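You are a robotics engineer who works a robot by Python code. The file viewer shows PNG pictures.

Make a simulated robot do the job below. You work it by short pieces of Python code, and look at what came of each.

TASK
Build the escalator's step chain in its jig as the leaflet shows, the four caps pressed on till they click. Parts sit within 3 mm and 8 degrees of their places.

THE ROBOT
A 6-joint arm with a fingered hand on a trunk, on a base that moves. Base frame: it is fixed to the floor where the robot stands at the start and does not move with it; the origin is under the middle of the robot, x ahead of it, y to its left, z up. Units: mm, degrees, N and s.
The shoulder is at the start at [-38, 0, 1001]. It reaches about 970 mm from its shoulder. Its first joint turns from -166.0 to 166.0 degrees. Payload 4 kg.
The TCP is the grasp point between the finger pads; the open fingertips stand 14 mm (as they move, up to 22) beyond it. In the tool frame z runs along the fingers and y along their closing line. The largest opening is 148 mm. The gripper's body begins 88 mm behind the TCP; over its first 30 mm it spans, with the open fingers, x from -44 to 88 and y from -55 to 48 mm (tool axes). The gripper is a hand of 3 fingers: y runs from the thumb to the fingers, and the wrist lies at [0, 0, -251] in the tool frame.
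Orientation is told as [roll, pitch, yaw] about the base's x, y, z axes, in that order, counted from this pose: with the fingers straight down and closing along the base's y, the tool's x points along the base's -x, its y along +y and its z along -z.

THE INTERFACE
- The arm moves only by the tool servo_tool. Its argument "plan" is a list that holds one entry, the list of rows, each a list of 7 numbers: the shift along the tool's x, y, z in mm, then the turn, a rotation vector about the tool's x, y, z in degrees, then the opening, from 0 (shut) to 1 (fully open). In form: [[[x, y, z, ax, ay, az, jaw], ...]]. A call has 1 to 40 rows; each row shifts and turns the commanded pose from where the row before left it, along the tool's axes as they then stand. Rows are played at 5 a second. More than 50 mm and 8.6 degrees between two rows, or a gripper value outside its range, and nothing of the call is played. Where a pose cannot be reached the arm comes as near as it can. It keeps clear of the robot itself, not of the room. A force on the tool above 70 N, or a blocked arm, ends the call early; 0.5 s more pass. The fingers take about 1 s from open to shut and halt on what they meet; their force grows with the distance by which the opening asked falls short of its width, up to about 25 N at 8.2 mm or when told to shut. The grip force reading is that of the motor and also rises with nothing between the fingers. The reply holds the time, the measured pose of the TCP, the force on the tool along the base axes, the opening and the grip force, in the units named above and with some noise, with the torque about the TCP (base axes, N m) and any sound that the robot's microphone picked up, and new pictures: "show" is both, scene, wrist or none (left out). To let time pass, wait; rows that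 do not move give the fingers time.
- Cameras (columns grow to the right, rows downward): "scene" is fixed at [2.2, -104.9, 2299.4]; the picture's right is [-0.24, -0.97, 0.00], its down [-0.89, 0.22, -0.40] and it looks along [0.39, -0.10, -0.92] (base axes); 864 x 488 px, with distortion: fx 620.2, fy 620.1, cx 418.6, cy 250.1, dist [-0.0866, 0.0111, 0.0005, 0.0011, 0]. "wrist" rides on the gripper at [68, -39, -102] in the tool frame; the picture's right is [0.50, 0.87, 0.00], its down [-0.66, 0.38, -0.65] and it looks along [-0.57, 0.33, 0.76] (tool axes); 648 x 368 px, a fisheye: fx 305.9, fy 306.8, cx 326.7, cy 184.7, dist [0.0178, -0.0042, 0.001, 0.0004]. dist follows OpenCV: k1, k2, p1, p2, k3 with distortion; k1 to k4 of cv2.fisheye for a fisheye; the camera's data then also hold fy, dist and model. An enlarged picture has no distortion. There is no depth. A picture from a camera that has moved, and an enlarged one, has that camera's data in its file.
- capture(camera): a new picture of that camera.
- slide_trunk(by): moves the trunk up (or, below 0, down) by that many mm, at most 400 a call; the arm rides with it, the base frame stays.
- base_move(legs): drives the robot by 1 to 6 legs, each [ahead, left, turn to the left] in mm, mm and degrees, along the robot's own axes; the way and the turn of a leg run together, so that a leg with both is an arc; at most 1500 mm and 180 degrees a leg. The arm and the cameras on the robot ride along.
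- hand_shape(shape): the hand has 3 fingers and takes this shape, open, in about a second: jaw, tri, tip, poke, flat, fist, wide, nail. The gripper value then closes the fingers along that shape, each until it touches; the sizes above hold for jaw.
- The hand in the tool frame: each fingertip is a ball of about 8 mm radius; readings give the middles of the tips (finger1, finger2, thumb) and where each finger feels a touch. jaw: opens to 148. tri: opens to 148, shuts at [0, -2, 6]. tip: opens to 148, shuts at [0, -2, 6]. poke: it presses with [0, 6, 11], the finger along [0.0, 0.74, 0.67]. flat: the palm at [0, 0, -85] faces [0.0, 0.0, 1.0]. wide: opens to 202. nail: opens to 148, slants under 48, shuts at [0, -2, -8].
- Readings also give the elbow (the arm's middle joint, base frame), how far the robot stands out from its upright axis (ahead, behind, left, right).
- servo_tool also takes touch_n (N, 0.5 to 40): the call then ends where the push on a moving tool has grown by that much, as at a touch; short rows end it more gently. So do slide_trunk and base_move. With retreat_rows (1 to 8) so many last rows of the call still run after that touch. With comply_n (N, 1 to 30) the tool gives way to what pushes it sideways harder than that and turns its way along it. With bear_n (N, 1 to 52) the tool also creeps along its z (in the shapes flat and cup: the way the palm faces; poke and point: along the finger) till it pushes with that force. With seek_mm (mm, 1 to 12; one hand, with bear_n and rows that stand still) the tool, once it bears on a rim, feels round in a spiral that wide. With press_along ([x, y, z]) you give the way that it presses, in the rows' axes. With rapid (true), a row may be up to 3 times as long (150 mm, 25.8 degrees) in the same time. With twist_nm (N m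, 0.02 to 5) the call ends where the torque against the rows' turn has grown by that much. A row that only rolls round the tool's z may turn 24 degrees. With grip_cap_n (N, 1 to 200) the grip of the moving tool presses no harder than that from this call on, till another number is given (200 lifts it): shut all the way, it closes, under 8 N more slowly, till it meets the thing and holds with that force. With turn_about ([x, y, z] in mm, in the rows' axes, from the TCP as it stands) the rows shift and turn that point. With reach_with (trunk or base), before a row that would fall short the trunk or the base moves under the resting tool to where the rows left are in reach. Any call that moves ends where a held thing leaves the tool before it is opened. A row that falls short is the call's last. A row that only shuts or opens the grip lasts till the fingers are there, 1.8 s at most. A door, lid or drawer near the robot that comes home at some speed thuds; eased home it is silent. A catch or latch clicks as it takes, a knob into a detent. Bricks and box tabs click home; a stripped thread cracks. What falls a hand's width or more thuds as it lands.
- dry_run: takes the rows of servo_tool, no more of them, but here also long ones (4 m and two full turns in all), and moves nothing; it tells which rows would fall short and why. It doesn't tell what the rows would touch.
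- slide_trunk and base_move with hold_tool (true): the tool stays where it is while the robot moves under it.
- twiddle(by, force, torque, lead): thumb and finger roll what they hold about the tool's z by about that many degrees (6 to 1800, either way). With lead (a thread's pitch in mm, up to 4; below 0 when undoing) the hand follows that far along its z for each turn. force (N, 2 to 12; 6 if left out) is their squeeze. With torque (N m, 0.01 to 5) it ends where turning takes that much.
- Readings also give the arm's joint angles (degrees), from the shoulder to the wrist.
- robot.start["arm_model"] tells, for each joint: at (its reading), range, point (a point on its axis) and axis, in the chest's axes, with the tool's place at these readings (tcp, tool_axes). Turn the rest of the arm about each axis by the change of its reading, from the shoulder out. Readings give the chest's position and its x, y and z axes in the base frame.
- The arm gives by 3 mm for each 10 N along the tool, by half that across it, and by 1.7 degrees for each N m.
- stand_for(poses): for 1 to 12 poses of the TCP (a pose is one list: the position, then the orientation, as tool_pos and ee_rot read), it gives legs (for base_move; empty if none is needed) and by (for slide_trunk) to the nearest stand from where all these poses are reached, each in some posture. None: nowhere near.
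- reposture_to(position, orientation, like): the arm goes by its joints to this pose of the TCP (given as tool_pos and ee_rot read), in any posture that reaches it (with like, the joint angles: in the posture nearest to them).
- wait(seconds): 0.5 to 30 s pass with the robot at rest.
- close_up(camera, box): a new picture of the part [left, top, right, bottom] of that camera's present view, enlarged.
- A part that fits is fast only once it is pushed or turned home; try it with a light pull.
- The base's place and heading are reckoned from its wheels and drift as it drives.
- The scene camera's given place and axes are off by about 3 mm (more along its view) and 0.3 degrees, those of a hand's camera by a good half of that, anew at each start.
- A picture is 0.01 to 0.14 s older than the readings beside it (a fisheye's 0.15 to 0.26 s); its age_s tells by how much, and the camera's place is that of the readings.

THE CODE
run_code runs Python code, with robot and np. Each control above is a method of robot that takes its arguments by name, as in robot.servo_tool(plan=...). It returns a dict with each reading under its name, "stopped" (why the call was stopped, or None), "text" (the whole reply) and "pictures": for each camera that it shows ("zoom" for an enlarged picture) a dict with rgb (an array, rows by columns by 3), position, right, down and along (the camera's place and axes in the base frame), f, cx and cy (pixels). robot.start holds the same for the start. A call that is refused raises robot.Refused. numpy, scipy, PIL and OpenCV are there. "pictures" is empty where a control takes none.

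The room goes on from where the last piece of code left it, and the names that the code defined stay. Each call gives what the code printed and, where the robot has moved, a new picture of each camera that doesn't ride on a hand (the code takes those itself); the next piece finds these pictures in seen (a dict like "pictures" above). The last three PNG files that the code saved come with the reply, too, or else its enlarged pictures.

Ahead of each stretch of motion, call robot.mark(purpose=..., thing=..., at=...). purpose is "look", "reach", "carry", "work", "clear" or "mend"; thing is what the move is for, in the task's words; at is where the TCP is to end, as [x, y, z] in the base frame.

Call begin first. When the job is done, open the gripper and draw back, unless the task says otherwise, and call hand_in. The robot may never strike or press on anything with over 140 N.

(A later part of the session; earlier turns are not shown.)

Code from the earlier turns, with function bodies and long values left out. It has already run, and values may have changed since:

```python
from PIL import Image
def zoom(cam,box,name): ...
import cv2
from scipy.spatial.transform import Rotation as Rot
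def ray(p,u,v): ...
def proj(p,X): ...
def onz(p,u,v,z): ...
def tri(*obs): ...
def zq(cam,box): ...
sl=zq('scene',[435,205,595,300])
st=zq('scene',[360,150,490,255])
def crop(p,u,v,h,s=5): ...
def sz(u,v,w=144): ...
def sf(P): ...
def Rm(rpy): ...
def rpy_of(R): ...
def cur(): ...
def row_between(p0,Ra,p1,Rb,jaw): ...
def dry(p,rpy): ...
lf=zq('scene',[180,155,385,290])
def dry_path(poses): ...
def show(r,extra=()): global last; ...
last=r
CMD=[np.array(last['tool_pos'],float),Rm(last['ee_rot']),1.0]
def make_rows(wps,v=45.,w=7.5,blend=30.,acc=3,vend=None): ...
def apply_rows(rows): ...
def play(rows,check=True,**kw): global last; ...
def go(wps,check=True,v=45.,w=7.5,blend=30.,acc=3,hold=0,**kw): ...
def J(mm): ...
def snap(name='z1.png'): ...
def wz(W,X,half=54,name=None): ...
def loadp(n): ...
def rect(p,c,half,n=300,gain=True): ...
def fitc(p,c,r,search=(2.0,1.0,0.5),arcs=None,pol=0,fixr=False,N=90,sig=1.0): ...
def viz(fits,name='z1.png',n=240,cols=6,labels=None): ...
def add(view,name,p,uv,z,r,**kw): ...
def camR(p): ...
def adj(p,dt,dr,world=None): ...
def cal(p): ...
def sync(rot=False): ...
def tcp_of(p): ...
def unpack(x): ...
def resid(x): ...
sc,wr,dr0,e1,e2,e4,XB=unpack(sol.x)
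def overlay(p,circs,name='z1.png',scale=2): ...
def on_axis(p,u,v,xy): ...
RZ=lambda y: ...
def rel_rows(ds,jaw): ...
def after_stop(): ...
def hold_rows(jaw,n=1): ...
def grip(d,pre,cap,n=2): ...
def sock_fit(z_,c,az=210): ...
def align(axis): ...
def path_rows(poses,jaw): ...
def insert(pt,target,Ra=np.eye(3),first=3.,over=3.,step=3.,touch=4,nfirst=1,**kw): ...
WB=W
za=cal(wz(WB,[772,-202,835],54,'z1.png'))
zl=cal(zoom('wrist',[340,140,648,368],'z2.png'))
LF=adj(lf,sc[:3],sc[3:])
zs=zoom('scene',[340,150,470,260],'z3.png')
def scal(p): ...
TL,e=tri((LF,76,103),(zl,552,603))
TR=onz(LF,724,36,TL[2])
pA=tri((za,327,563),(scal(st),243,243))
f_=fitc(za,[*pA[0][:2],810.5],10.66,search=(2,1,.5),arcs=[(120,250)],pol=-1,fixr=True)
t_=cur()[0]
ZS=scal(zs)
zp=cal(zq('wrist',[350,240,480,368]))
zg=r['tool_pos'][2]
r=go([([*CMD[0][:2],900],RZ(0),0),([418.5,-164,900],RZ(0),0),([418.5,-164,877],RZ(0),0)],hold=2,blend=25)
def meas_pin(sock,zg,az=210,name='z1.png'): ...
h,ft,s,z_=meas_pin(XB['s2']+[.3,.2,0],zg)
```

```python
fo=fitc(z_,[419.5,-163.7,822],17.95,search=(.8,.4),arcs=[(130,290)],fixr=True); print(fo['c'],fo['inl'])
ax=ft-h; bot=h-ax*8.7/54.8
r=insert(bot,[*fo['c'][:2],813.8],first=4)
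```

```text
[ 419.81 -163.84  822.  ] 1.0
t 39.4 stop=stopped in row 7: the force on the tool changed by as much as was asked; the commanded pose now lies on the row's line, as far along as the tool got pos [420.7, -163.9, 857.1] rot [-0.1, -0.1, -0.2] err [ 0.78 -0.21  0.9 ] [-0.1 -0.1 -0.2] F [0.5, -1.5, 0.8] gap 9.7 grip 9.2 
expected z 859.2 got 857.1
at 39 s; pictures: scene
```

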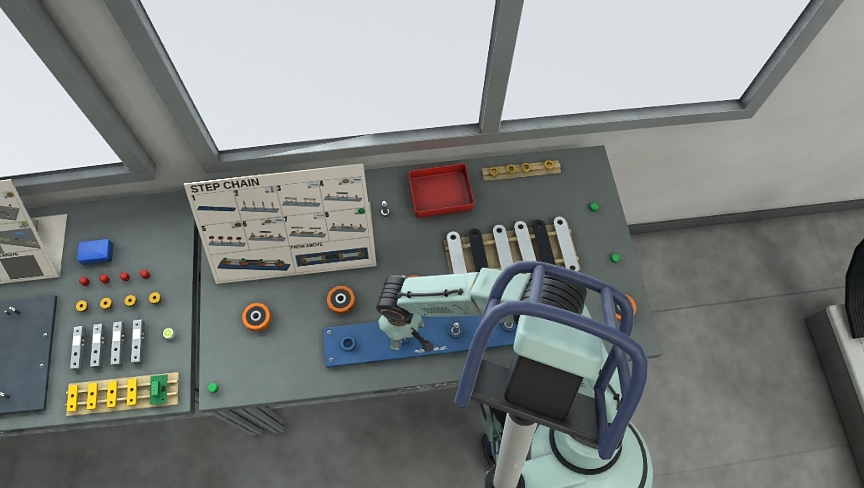

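```python
def lean(deg,az,yaw):
    return Rot.from_rotvec(np.array([-np.sin(np.radians(az)),np.cos(np.radians(az)),0])*deg,degrees=True).as_matrix()@RZ(yaw)
RA=lean(10,-120,-7); upA=-RA[:,2]; print(upA)
gA=np.array([772,-203,843])+5.5*upA
robot.mark(purpose='clear',thing='pin',at=[420,-164,920])
r=play(hold_rows(J(36),1))
W=cal(snap(None)); zA=cal(wz(W,[420,-164,850],70,'z1.png'))
robot.mark(purpose='reach',thing='pin',at=gA.tolist())
r=go([([420,-164,922],RZ(0),J(36)),([680,-250,912],RA,J(36)),(gA+52*upA,RA,J(36)),(gA,RA,J(36))],hold=2,v=40,blend=22)
W=cal(snap('z3.png')); z_=cal(wz(W,[772,-203,840],70,'z2.png'))
f_=fitc(z_,[772,-203,810.5],10.66,search=(3,1.5,.5),arcs=[(110,310)],pol=-1); print(f_['c'],f_['r'],f_['inl'],r['fingertips'])
ft=fitc(z_,[*f_['c'][:2],865.37],3.1,search=(2,1,.5),pol=-1); print(ft['c'],ft['r'],ft['inl'])
WA=W
```

```text
[-0.09 -0.15  0.98]
t 40.5 stop=None pos [422.0, -162.9, 858.8] rot [-0.1, -0.1, -0.2] err [2.08 0.79 1.7 ] [-0.1 -0.1 -0.2] F [0.4, -0.3, 0.2] gap 36.5 grip 0.0 
t 44.0 stop=None pos [771.3, -205.4, 848.5] rot [9.2, -3.8, -7.4] err [-0.22 -1.57  0.08] [-0.01  0.09 -0.09] F [-0.2, 0.3, -0.7] gap 36.6 grip 0.1 
[ 771.95 -203.41  810.5 ] 10.538752480406236 0.88 [[23.1, 12.5, 5.2], [-22.8, 13.2, 6.2], [-0.2, -26.2, 6.1]]
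[ 771.56 -203.3   865.37] 3.0709650225565177 0.9
at 44 s; pictures: scene, z1.png, z3.png, z2.png
```

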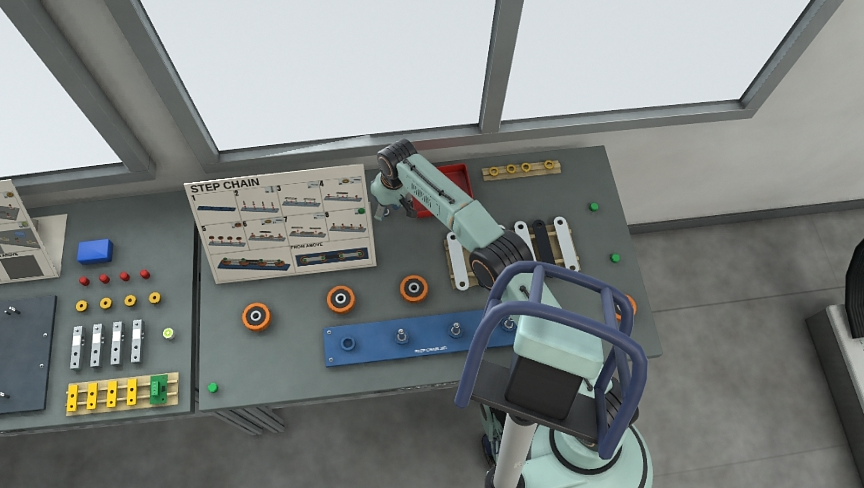

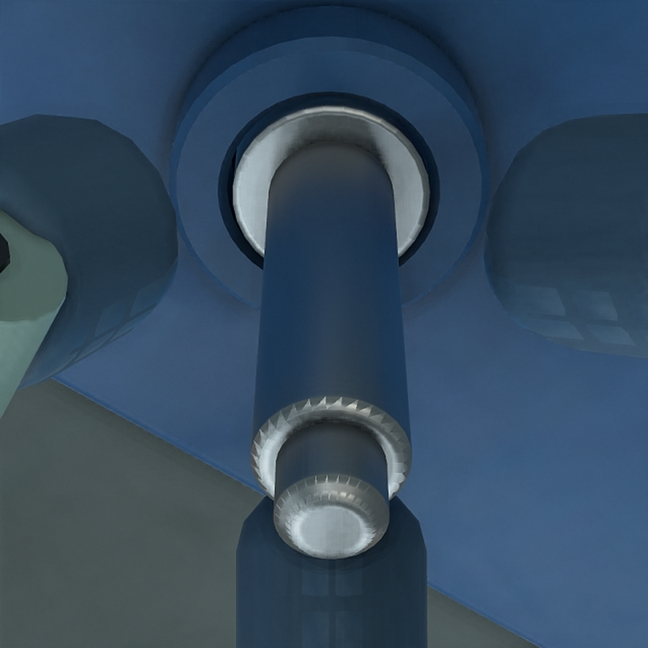

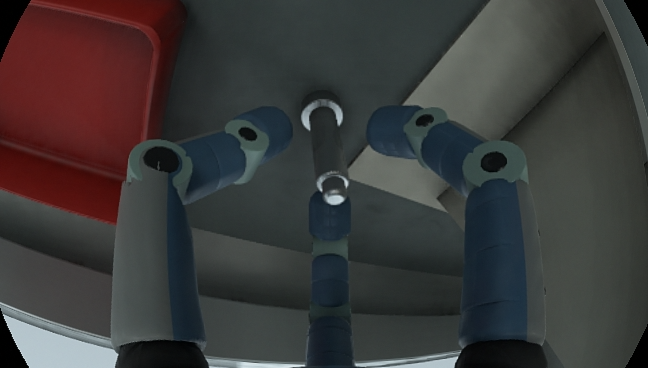

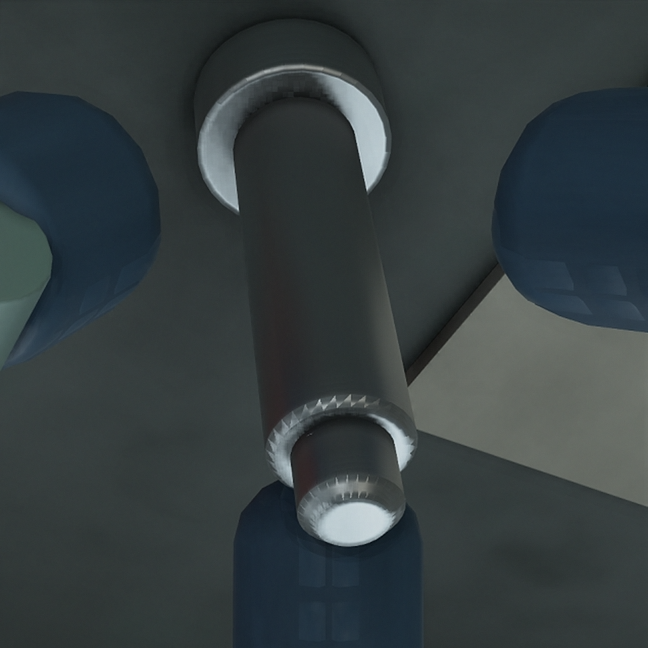

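```python
r=grip([0,1.2,0],J(24),9); print(r['fingertips'],r.get('touch'))
zg=r['tool_pos'][2]
z_=cal(wz(WA,[772,-203,840],70,'z2.png'))
f_=fitc(z_,[772,-203,810.5],10.66,search=(3,1.5,.5),arcs=[(130,290)],pol=-1,fixr=True); print(f_['c'],f_['r'],f_['inl'])
ft=fitc(z_,[*f_['c'][:2],865.37],3.1,search=(3,2,1,.5),pol=-1); print(ft['c'],ft['r'],ft['inl'])
```

```text
t 45.7 stop=None pos [772.0, -203.6, 848.5] rot [9.2, -3.8, -7.4] err [ 0.48 -0.97  0.08] [-0.01  0.09 -0.09] F [0.0, 0.3, -0.2] gap 10.9 grip 6.5 
[[11.2, 5.4, 5.2], [-12.3, 6.2, 6.0], [0.6, -12.1, 5.8]] [[5.7, 4.3, 5.0], [-6.3, 4.1, 4.9], [0.3, -6.7, 5.7]]
[ 771.97 -202.85  810.5 ] 10.66 0.675
[ 770.72 -202.79  865.37] 3.0569365333900795 0.9222222222222223
at 46 s; pictures: scene, z2.png
```

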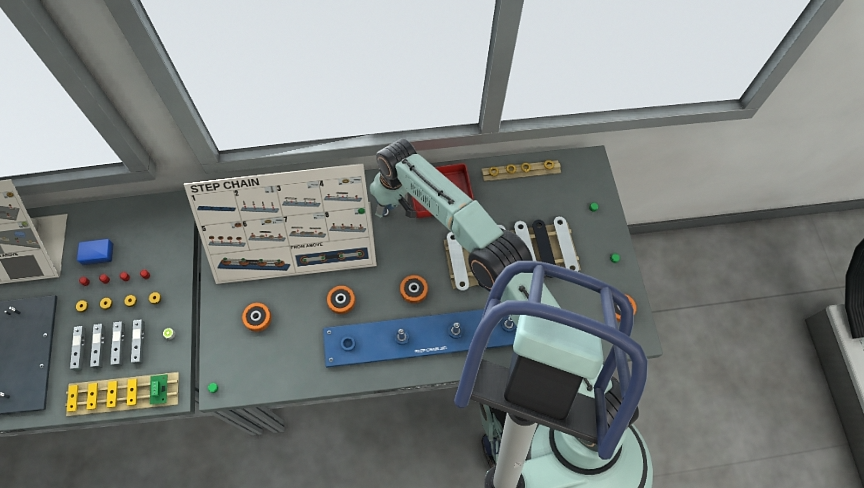

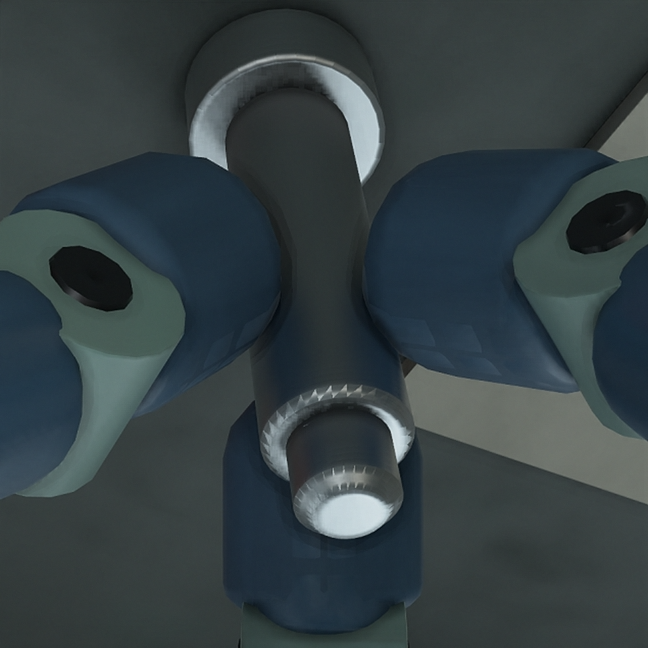

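```python
robot.mark(purpose='carry',thing='pin',at=[436,-32,860])
r=go([(CMD[0]+45*upA,RA,0),([640,-245,903],RA,0),([436,-32,903],RA,0),([436,-32,879],RA,0)],hold=2,blend=25,v=42)
print(r['fingertips'],r.get('touch'))
h,ft,s,z_=meas_pin([436.8,-31.5],zg,203)
```

```text
t 49.0 stop=None pos [438.0, -31.6, 878.4] rot [9.1, -3.8, -7.4] err [ 2.   0.4 -0.6] [-0.11  0.1  -0.09] F [0.5, 0.0, -1.1] gap 10.5 grip 8.9 
[[11.2, 5.4, 5.2], [-10.2, 6.9, 5.8], [-0.3, -11.2, 5.2]] [[5.7, 3.9, 4.6], [-6.4, 5.0, 5.0], [-0.4, -5.4, 5.6]]
socket [435.26 -32.66 822.  ] 16.423567209821112 0.12 0.675
[438.54 -28.5  840.4 ] 10.66 0.047 0.8
[438.5  -30.19 895.2 ] 3.232728753642838 0.092 0.7888888888888889
at 49 s; pictures: scene, z1.png
```

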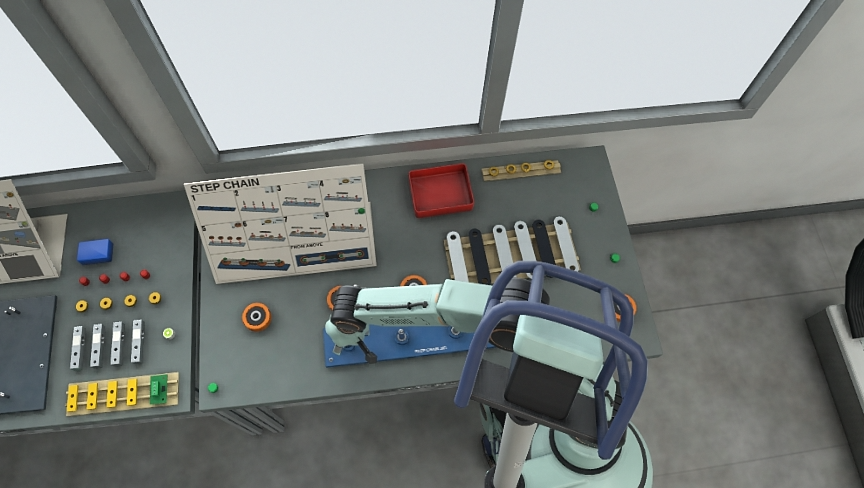

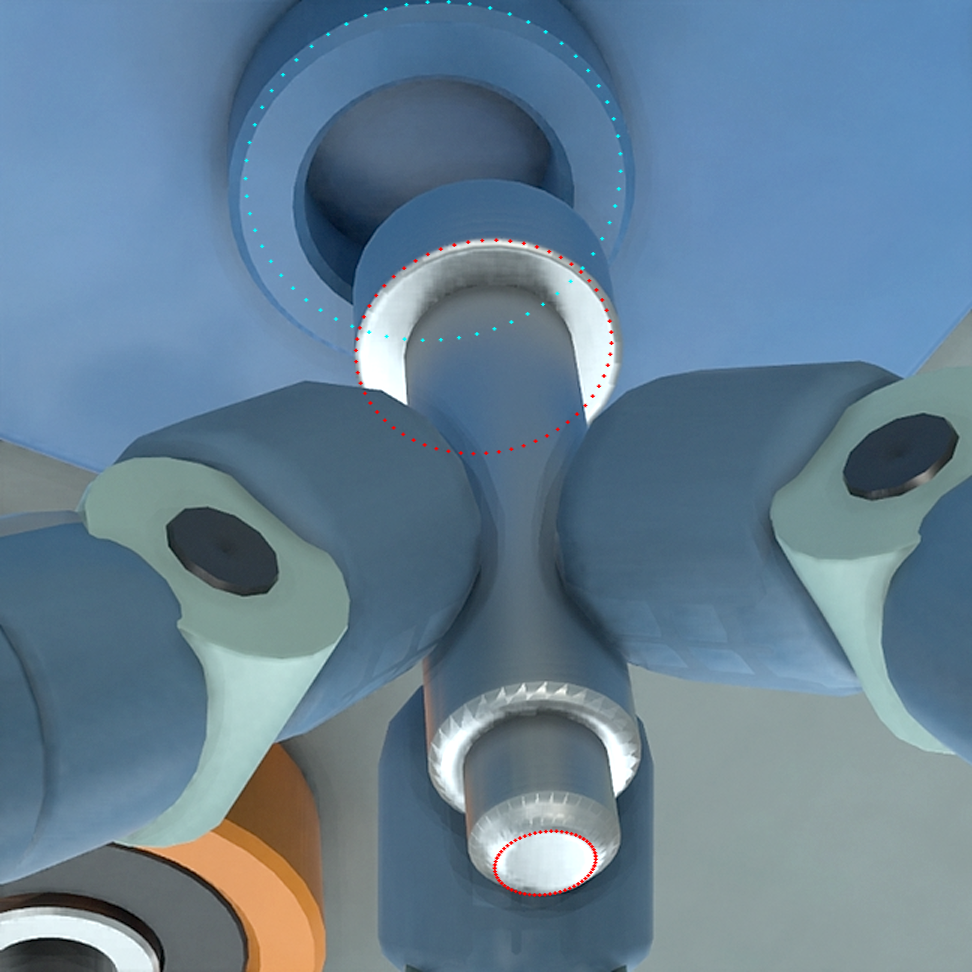

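```python
c0=onz(z_,433/1.5,197/1.5,823)
fi=fitc(z_,c0,12.35,search=(.8,.4),arcs=[(120,335)],pol=1); print(fi['c'],fi['r'],fi['inl'])
fo=fitc(z_,[*fi['c'][:2],822],17.95,search=(.6,.3),arcs=[(110,340)]); print(fo['c'],fo['r'],fo['inl'])
fh=fitc(z_,h,10.8,search=(.5,.3),arcs=[(80,320)],pol=-1); print(fh['c'],fh['r'],fh['inl'])
overlay(z_,[(f['c'],f['r']) for f in (fi,fo,fh)],scale=1.5);
```

```text
[436.83 -32.15 823.  ] 12.359633100828193 1.0
[436.82 -32.15 822.  ] 17.94542156680824 1.0
[438.46 -28.44 840.4 ] 10.657698753030093 0.8524590163934426
at 49 s; pictures: z1.png
```

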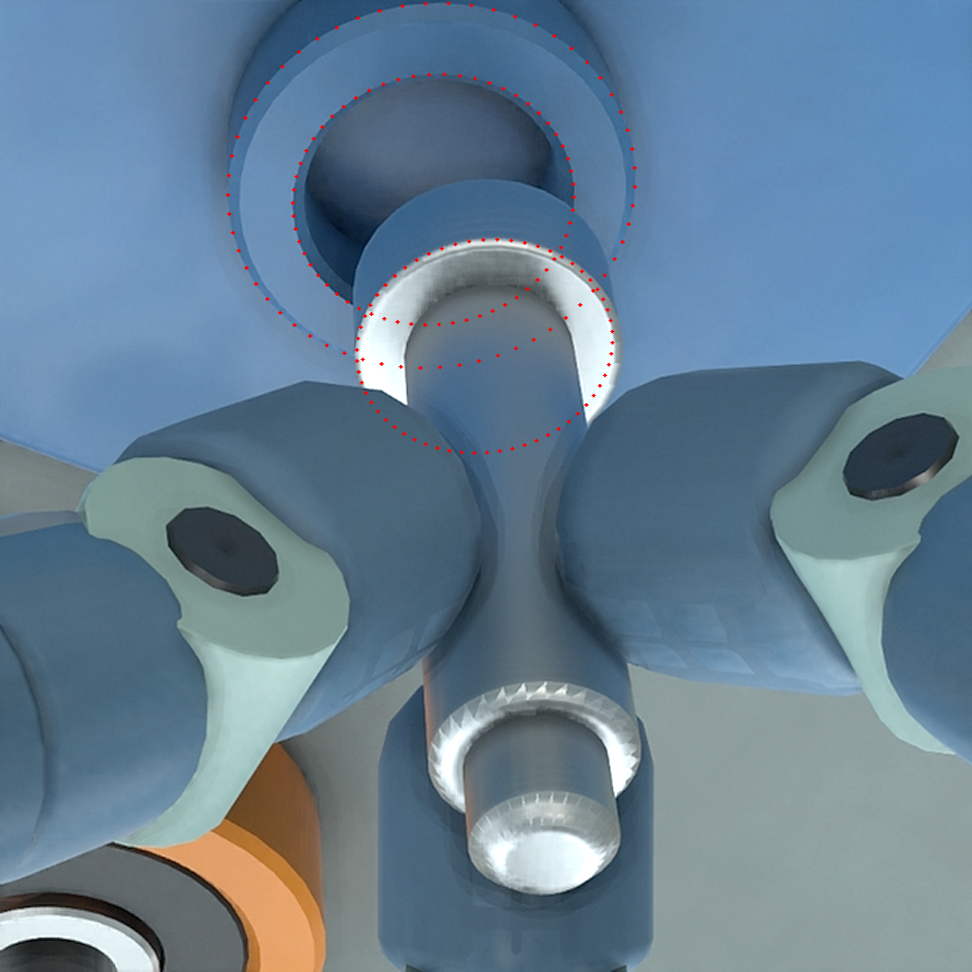

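```python
h=np.array([438.4,-28.25,840.4]); ax=ft-h; bot=h-ax*8.7/54.8
r=insert(bot,[436.7,-32.4,813.8],align(ax),first=4,nfirst=2)
```

```text
t 51.1 stop=None pos [436.1, -34.8, 860.6] rot [7.4, -4.4, -7.2] err [1.87 0.   2.4 ] [ 0.16 -0.17 -0.01] F [0.6, 0.6, 2.4] gap 10.5 grip 8.9 
expected z 860.6 got 860.6
at 51 s; pictures: scene
```

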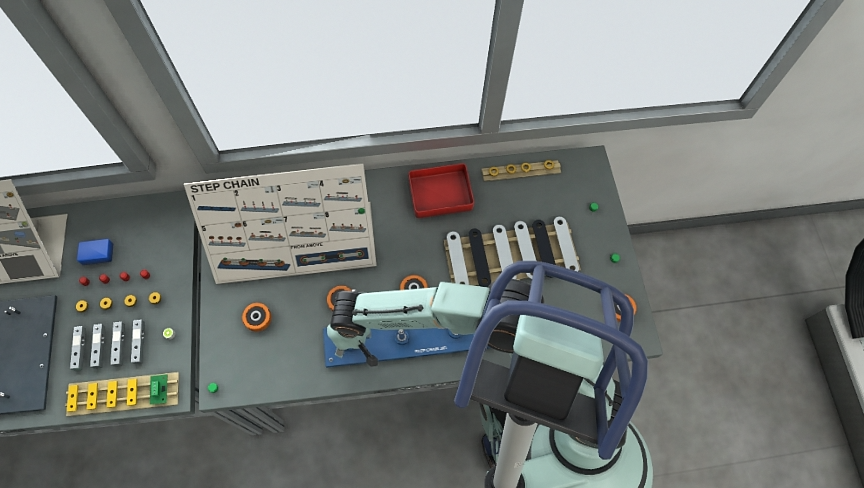

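```python
robot.mark(purpose='clear',thing='pin',at=[436,-36,920])
r=play(hold_rows(J(36),1))
W=cal(snap(None)); zA=cal(wz(W,[436.8,-32,850],70,'z1.png'))
f_=fitc(zA,[436.8,-32.1,822.5],10.66,search=(1,.5),arcs=[(110,300)],pol=-1); ft=fitc(zA,[436.8,-32.1,877.4],3.1,search=(2,1,.5),pol=-1); print(f_['c'],f_['r'],ft['c'],ft['r'])
SL=scal(sl)
im=rect(SL,[570,-495,815.6],190,1140); Image.fromarray(im[240:900]).save('z2.png')
```

```text
t 52.3 stop=None pos [435.6, -35.8, 858.4] rot [7.3, -4.3, -7.3] err [ 1.37 -1.    0.2 ] [ 0.08 -0.06 -0.12] F [0.5, 0.1, -1.2] gap 35.3 grip 0.1 
[436.43 -32.15 822.5 ] 10.56996470387327 [435.97 -32.2  877.4 ] 3.084522475592377
at 52 s; pictures: scene, z1.png, z2.png
```

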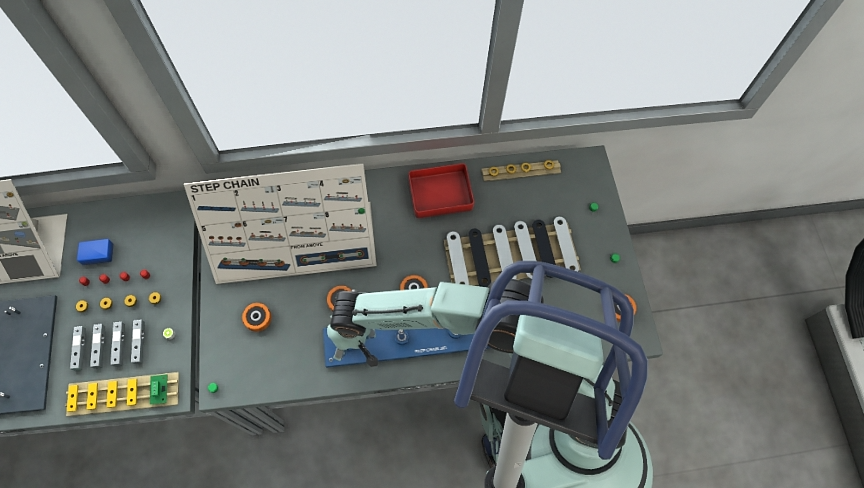

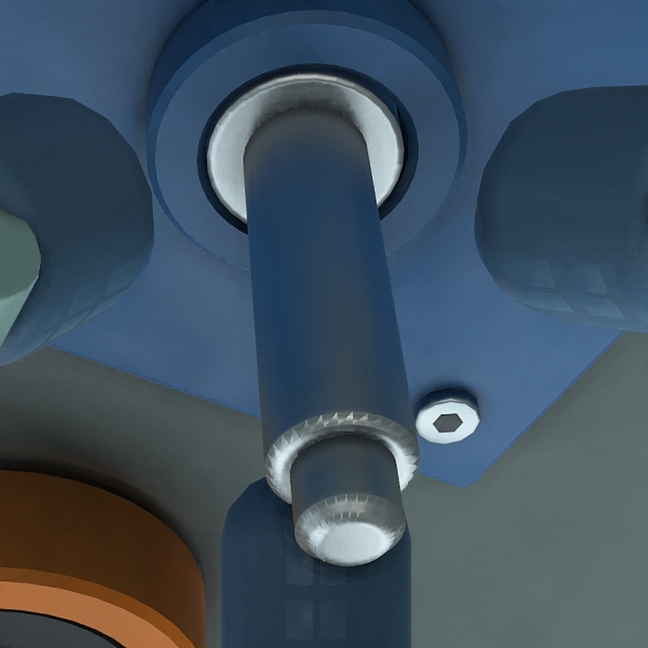

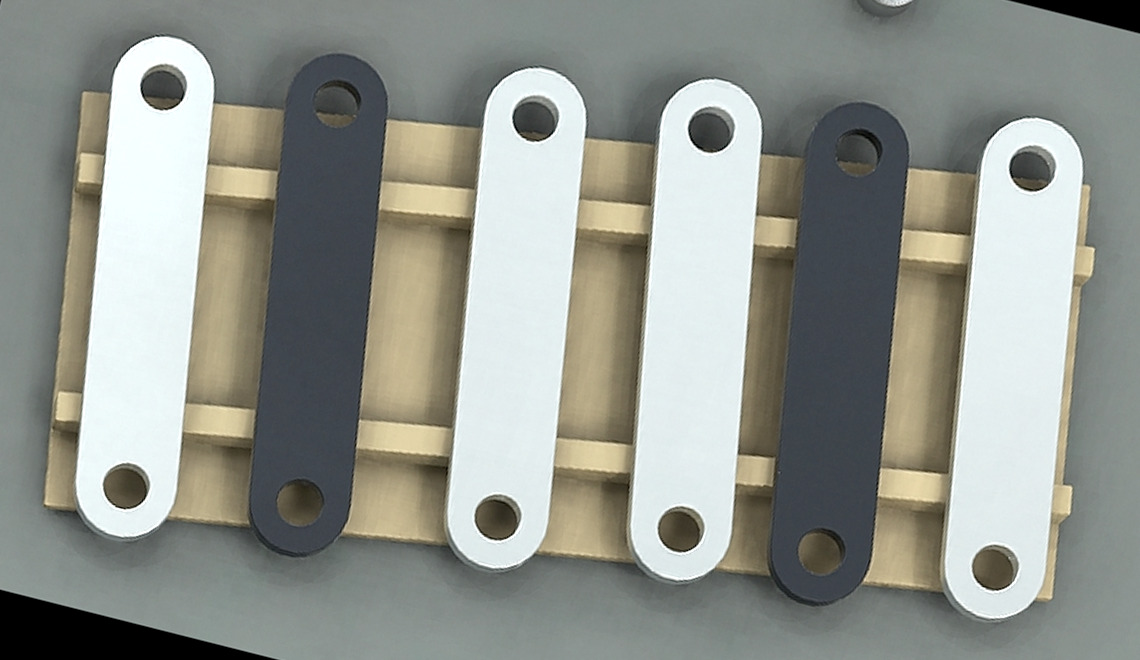

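```python
zf=cal(zq('wrist',[215,70,445,260])); tp,Rt=cur()
im=overlay(zf,[],None,2).copy()
for t in last['fingertips']:
    X=tp+Rt@np.array(t); o=zf['position']; d=(X-o)/np.linalg.norm(X-o); e1=np.cross(d,[0,0,1]); e1/=np.linalg.norm(e1); e2=np.cross(d,e1)
    for rad,col in ((8,(255,0,0)),(10,(0,255,0))):
        for u,v in proj(zf,[X+rad*(np.cos(a_)*e1+np.sin(a_)*e2) for a_ in np.radians(np.arange(0,360,8))]): cv2.circle(im,(int(u*2),int(v*2)),1,col,-1)
Image.fromarray(im).save('z1.png')
zs=scal(zoom('scene',[315,305,395,370],'z2.png'))
```

```text
at 52 s; pictures: z1.png, z2.png
```

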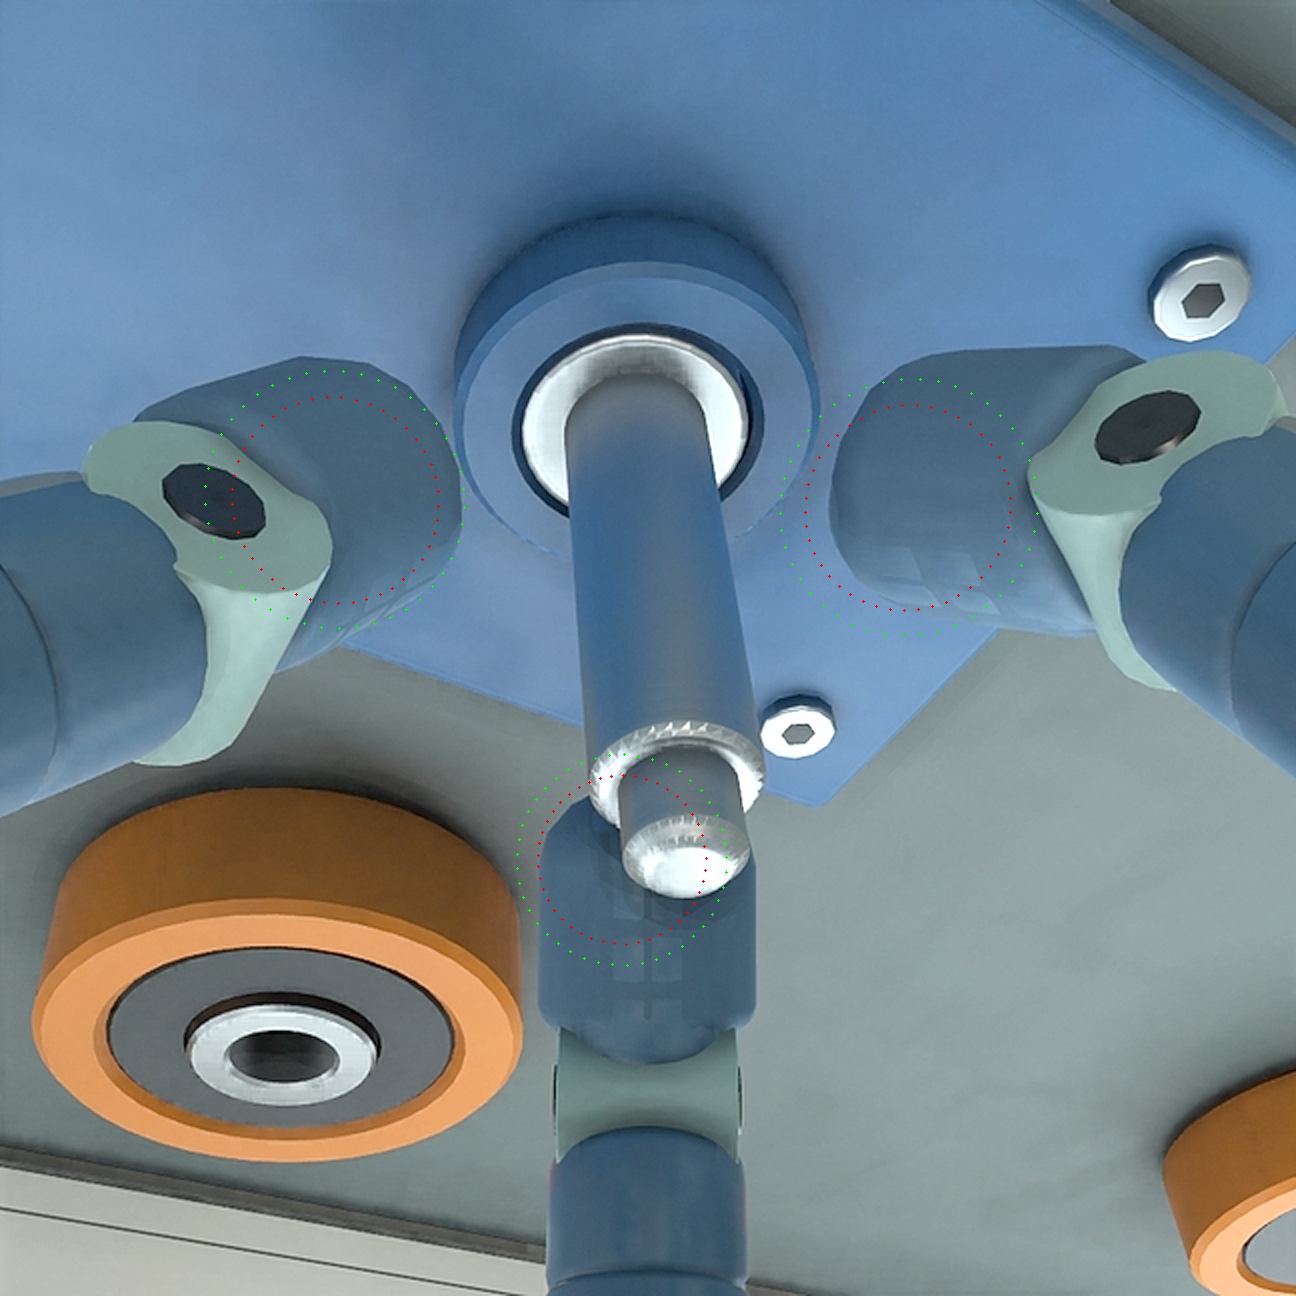

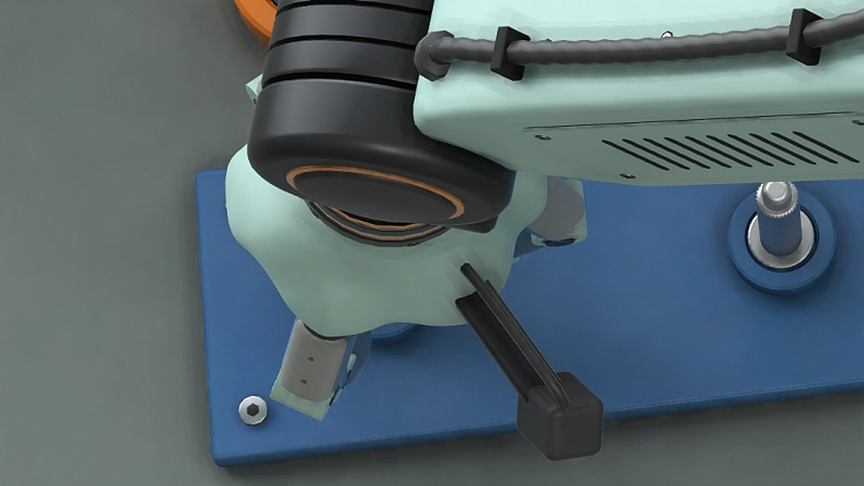

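```python
def link_pose(hn,hf,tx,ty,z,flip=False):
    hn=np.array(hn,float)[:2];hf=np.array(hf,float)[:2]; u=(hf-hn)/np.linalg.norm(hf-hn); C=(hn+hf)/2
    psi=np.degrees(np.arctan2(u[1],u[0]))-(180 if flip else 0); R=RZ(psi)
    return np.r_[C,z]-R@np.array([tx,ty,0.]),R,psi
pL,RL,psi=link_pose(XB['L1n']+[.8,0,0],XB['L1f']+[.8,0,0],-25,-12.3,845); print(pL,psi)
robot.mark(purpose='reach',thing='light link',at=[*pL[:2],824.5])
r=go([([434,-38,922],RZ(-5),J(40)),([*pL[:2],905],RL,J(61)),(pL,RL,J(61))],hold=2)
print(r['fingertips'])
W=cal(snap('z3.png'))
def hole(W,X,r=7.7,search=(3,1.5,.5),pol=1,half=54,**kw):
    z_=cal(wz(W,X,half)); f_=fitc(z_,X,r,search=search,pol=pol,**kw); print('circle',f_['c'],'d',round(2*f_['r'],2),'inl',round(f_['inl'],2)); return f_
fn=hole(W,XB['L1n']); ff=hole(W,XB['L1f']); viz([fn,ff]); print(np.linalg.norm(fn['c']-ff['c']))
z_=wz(W,cur()[0]-[0,0,20],130,'z2.png')
```

```text
[ 559.53 -337.88  845.  ] -5.349958737837587
t 55.2 stop=None pos [560.8, -337.9, 845.0] rot [0.0, -0.2, -5.5] err [ 1.27 -0.02  0.  ] [-0.02 -0.2  -0.15] F [0.0, -0.1, 0.1] gap 60.5 grip 0.1 
[[33.1, 19.1, 6.4], [-32.9, 19.1, 6.1], [0.3, -38.4, 6.0]]
circle [ 515.98 -345.41  820.57] d 15.26 inl 0.92
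circle [ 647.16 -357.87  820.6 ] d 15.48 inl 0.91
131.77784631281833
at 55 s; pictures: scene, z3.png, z1.png, z2.png
```

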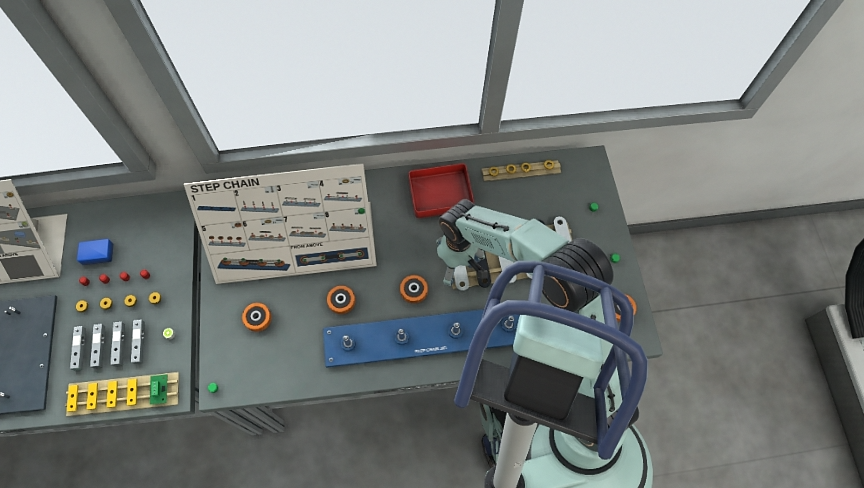

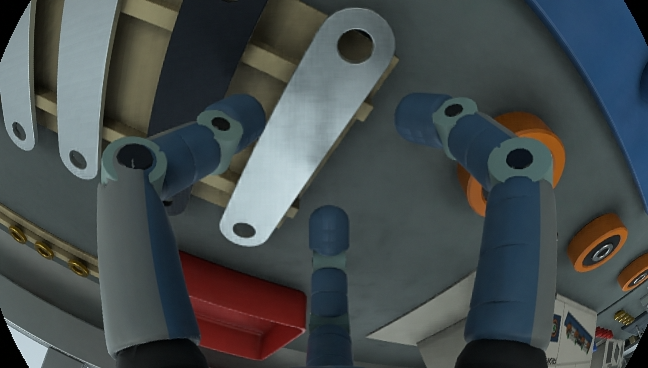

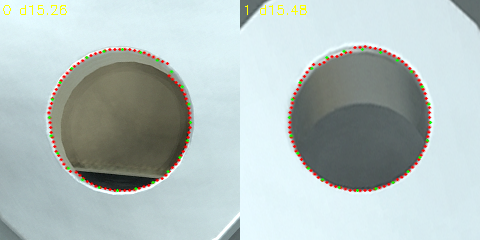

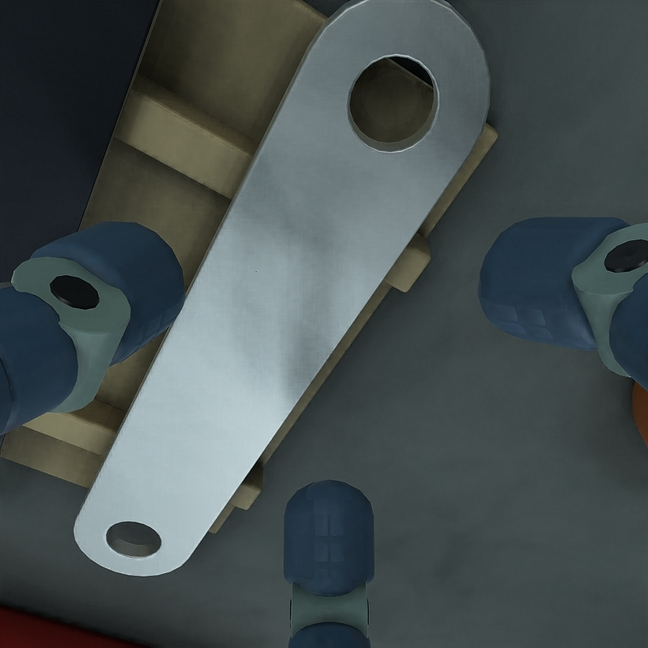

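```python
def toz(f_,z):
    return onz(f_['p'],*proj(f_['p'],f_['c']),z)
hn,hf=toz(fn,819),toz(ff,819); print(hn,hf,np.linalg.norm(hf-hn))
pL,RL,psi=link_pose(hn,hf,-25,-12.3,823); print(pL,psi)
def descend(target,R,jaw,first=6.,step=4.,touch=3,hold=2,**kw):
    tcp=cur()[0]; pend=CMD[0]+(np.array(target,float)-tcp); drop=CMD[0][2]-pend[2]
    n=int(np.ceil((drop-first)/step)); poses=[(pend+[0,0,drop-first],R)]+[(pend+[0,0,(drop-first)*(1-(i+1)/n)],R) for i in range(n)]
    r=play(path_rows(poses,jaw)+hold_rows(jaw,hold),touch_n=touch,**kw)
    if r['stopped']: after_stop()
    return r
r=descend(pL,CMD[1],J(61))
print(r['fingertips'],r.get('touch'),r.get('mean force'))
W=cal(snap('z3.png')); z_=wz(W,cur()[0]-[0,0,10],130,'z2.png')
```

```text
[ 516.3  -345.09  819.  ] [ 649.17 -357.71  819.  ] 133.46681117709605
[ 559.01 -336.79  823.  ] -5.425369853853923
t 56.8 stop=None pos [559.5, -337.8, 824.5] rot [0.0, -0.2, -5.5] err [ 1.75 -1.02  1.5 ] [-0.02 -0.2  -0.15] F [0.1, 0.7, -0.6] gap 60.5 grip 0.1 
[[33.1, 19.1, 6.4], [-32.9, 19.1, 6.1], [0.3, -38.4, 6.0]] None [0.29, -0.04, -0.14]
at 57 s; pictures: scene, z3.png, z2.png
```

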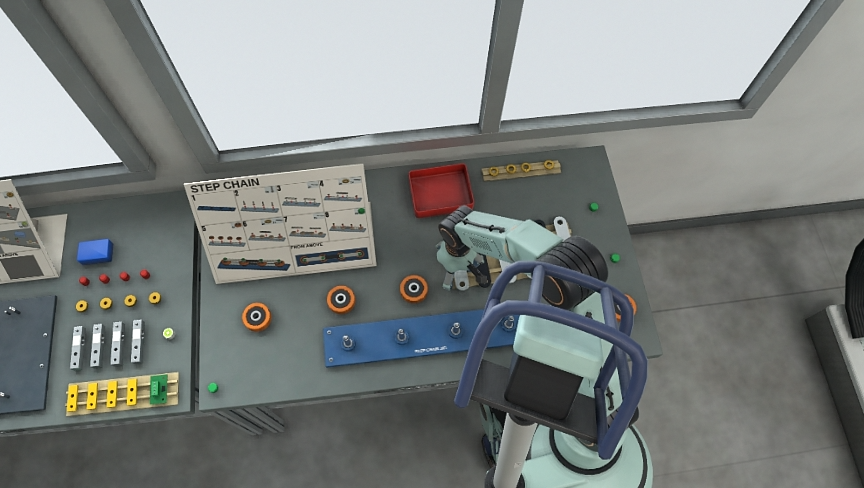

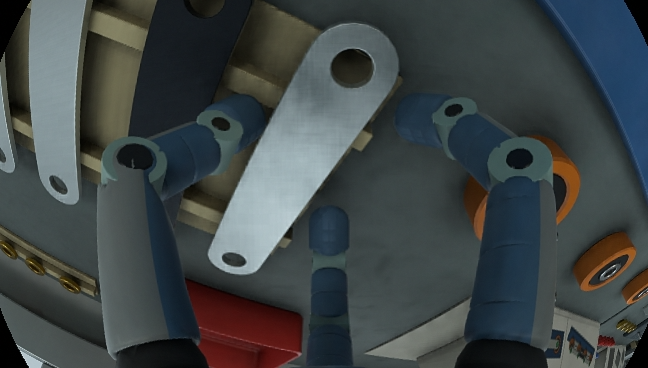

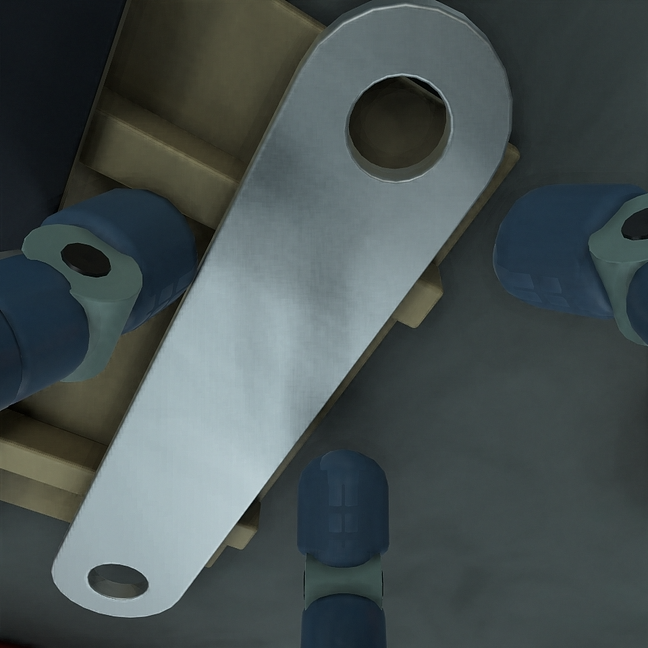

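```python
r=grip([0,-0.3,-2],J(58),16,3); print(r['fingertips'],r.get('touch'),r.get('mean force'))
W=cal(snap('z3.png')); z_=wz(W,cur()[0]-[0,0,10],130,'z2.png')
fn=hole(W,hn); ff=hole(W,hf); print(np.linalg.norm(fn['c']-ff['c']))
```

```text
t 58.3 stop=None pos [558.1, -336.1, 823.0] rot [0.0, -0.2, -5.5] err [0.35 0.98 2.  ] [-0.02 -0.2  -0.15] F [0.2, 0.6, 0.1] gap 45.1 grip 1.7 
[[23.1, 12.7, 6.6], [-19.7, 12.0, 6.1], [0.3, -38.4, 6.0]] [[16.5, 11.1, 9.3], [-19.9, 5.8, 6.3], None] [-0.24, 0.37, 0.2]
circle [ 517.34 -343.27  819.  ] d 15.55 inl 0.89
circle [ 650.26 -359.11  819.  ] d 15.67 inl 0.84
133.85791734952528
at 58 s; pictures: scene, z3.png, z2.png
```

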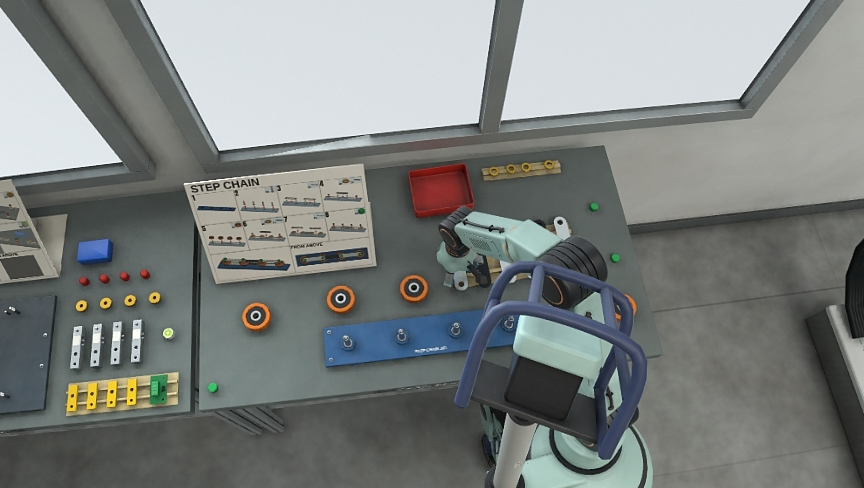

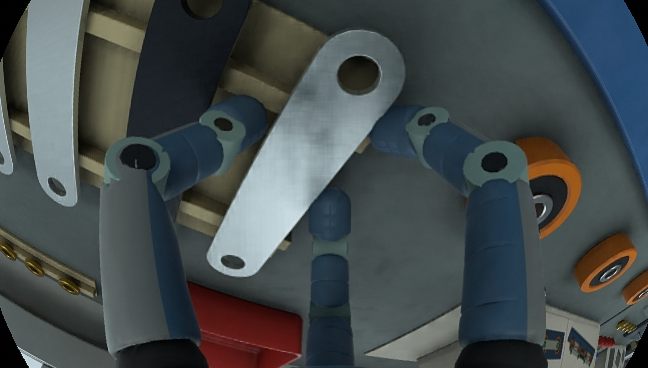

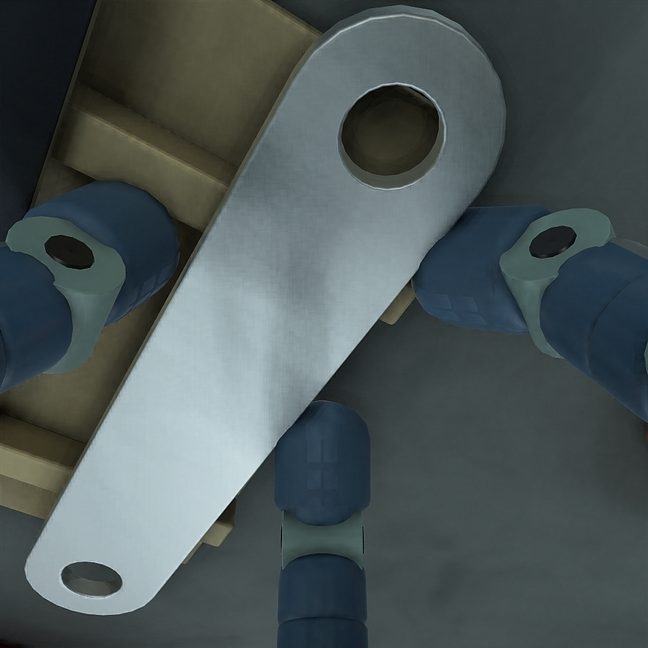

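```python
r=play(hold_rows(0,3)); print(r['fingertips'],r.get('touch'),r.get('mean force'))
z_=wz(W,cur()[0]-[0,0,10],130,'z2.png')
fn=hole(W,hn); ff=hole(W,hf); print(np.linalg.norm(fn['c']-ff['c']))
```

```text
t 59.4 stop=None pos [558.5, -337.8, 823.6] rot [0.1, -0.2, -4.9] err [ 0.75 -0.72  2.6 ] [ 0.08 -0.21  0.45] F [-1.7, 2.2, 4.5] gap 38.7 grip 16.0 
[[17.2, 9.9, 4.9], [-5.7, 11.3, 2.5], [1.0, -32.9, 5.1]] [[13.7, 10.4, 11.2], [-5.7, 5.8, 7.2], [1.7, -31.3, 7.9]] [-1.82, 1.97, 2.25]
circle [ 515.35 -343.85  819.  ] d 15.67 inl 0.9
circle [ 649.24 -359.25  819.  ] d 16.84 inl 0.52
134.77949551164076
at 59 s; pictures: scene, z2.png
```

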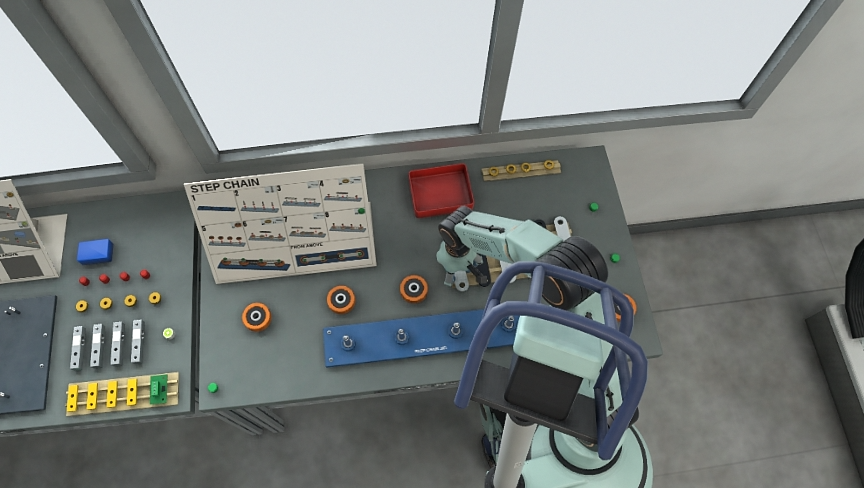

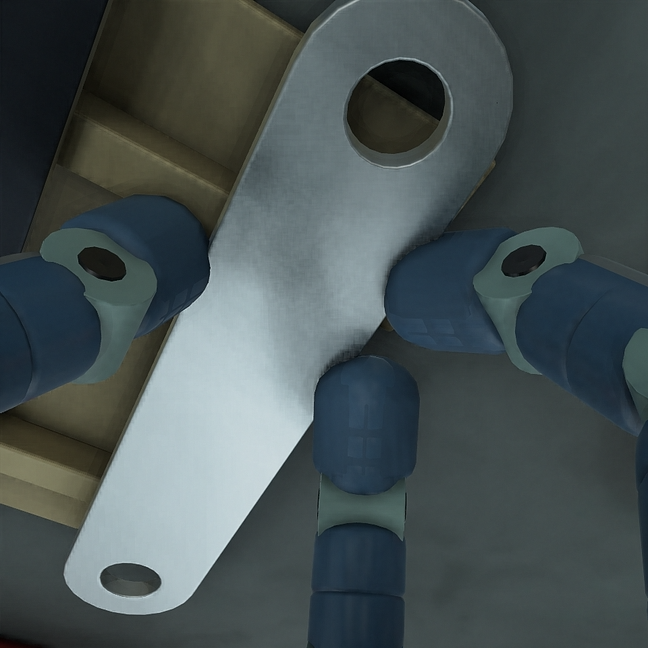

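```python
robot.mark(purpose='carry',thing='light link',at=[418,-75,832])
r=play(rel_rows([[0,0,3],[0,0,5],[0,0,6]],0)+hold_rows(0,3)); print(r['fingertips'],r.get('touch'),r.get('mean force'),r['wrist_torque'])
W=cal(snap('z3.png')); z_=wz(W,cur()[0]-[0,0,10],130,'z2.png')
zs=scal(zoom('scene',[425,225,505,300],'z1.png'))
```

```text
t 60.7 stop=None pos [558.7, -337.9, 836.5] rot [0.0, -0.1, -5.5] err [ 0.95 -0.82  1.5 ] [-0.01 -0.1  -0.15] F [-0.7, 0.3, -1.5] gap 36.5 grip 11.0 
[[8.1, 9.7, 2.1], [-7.3, 9.6, 1.6], [-0.4, -33.7, 6.0]] [[8.6, 4.7, 6.8], [-6.3, 4.7, 10.7], [-0.1, -29.0, 6.1]] [-0.23, 0.49, -1.35] [-0.01, -0.01, -0.04]
at 61 s; pictures: scene, z3.png, z2.png, z1.png
```

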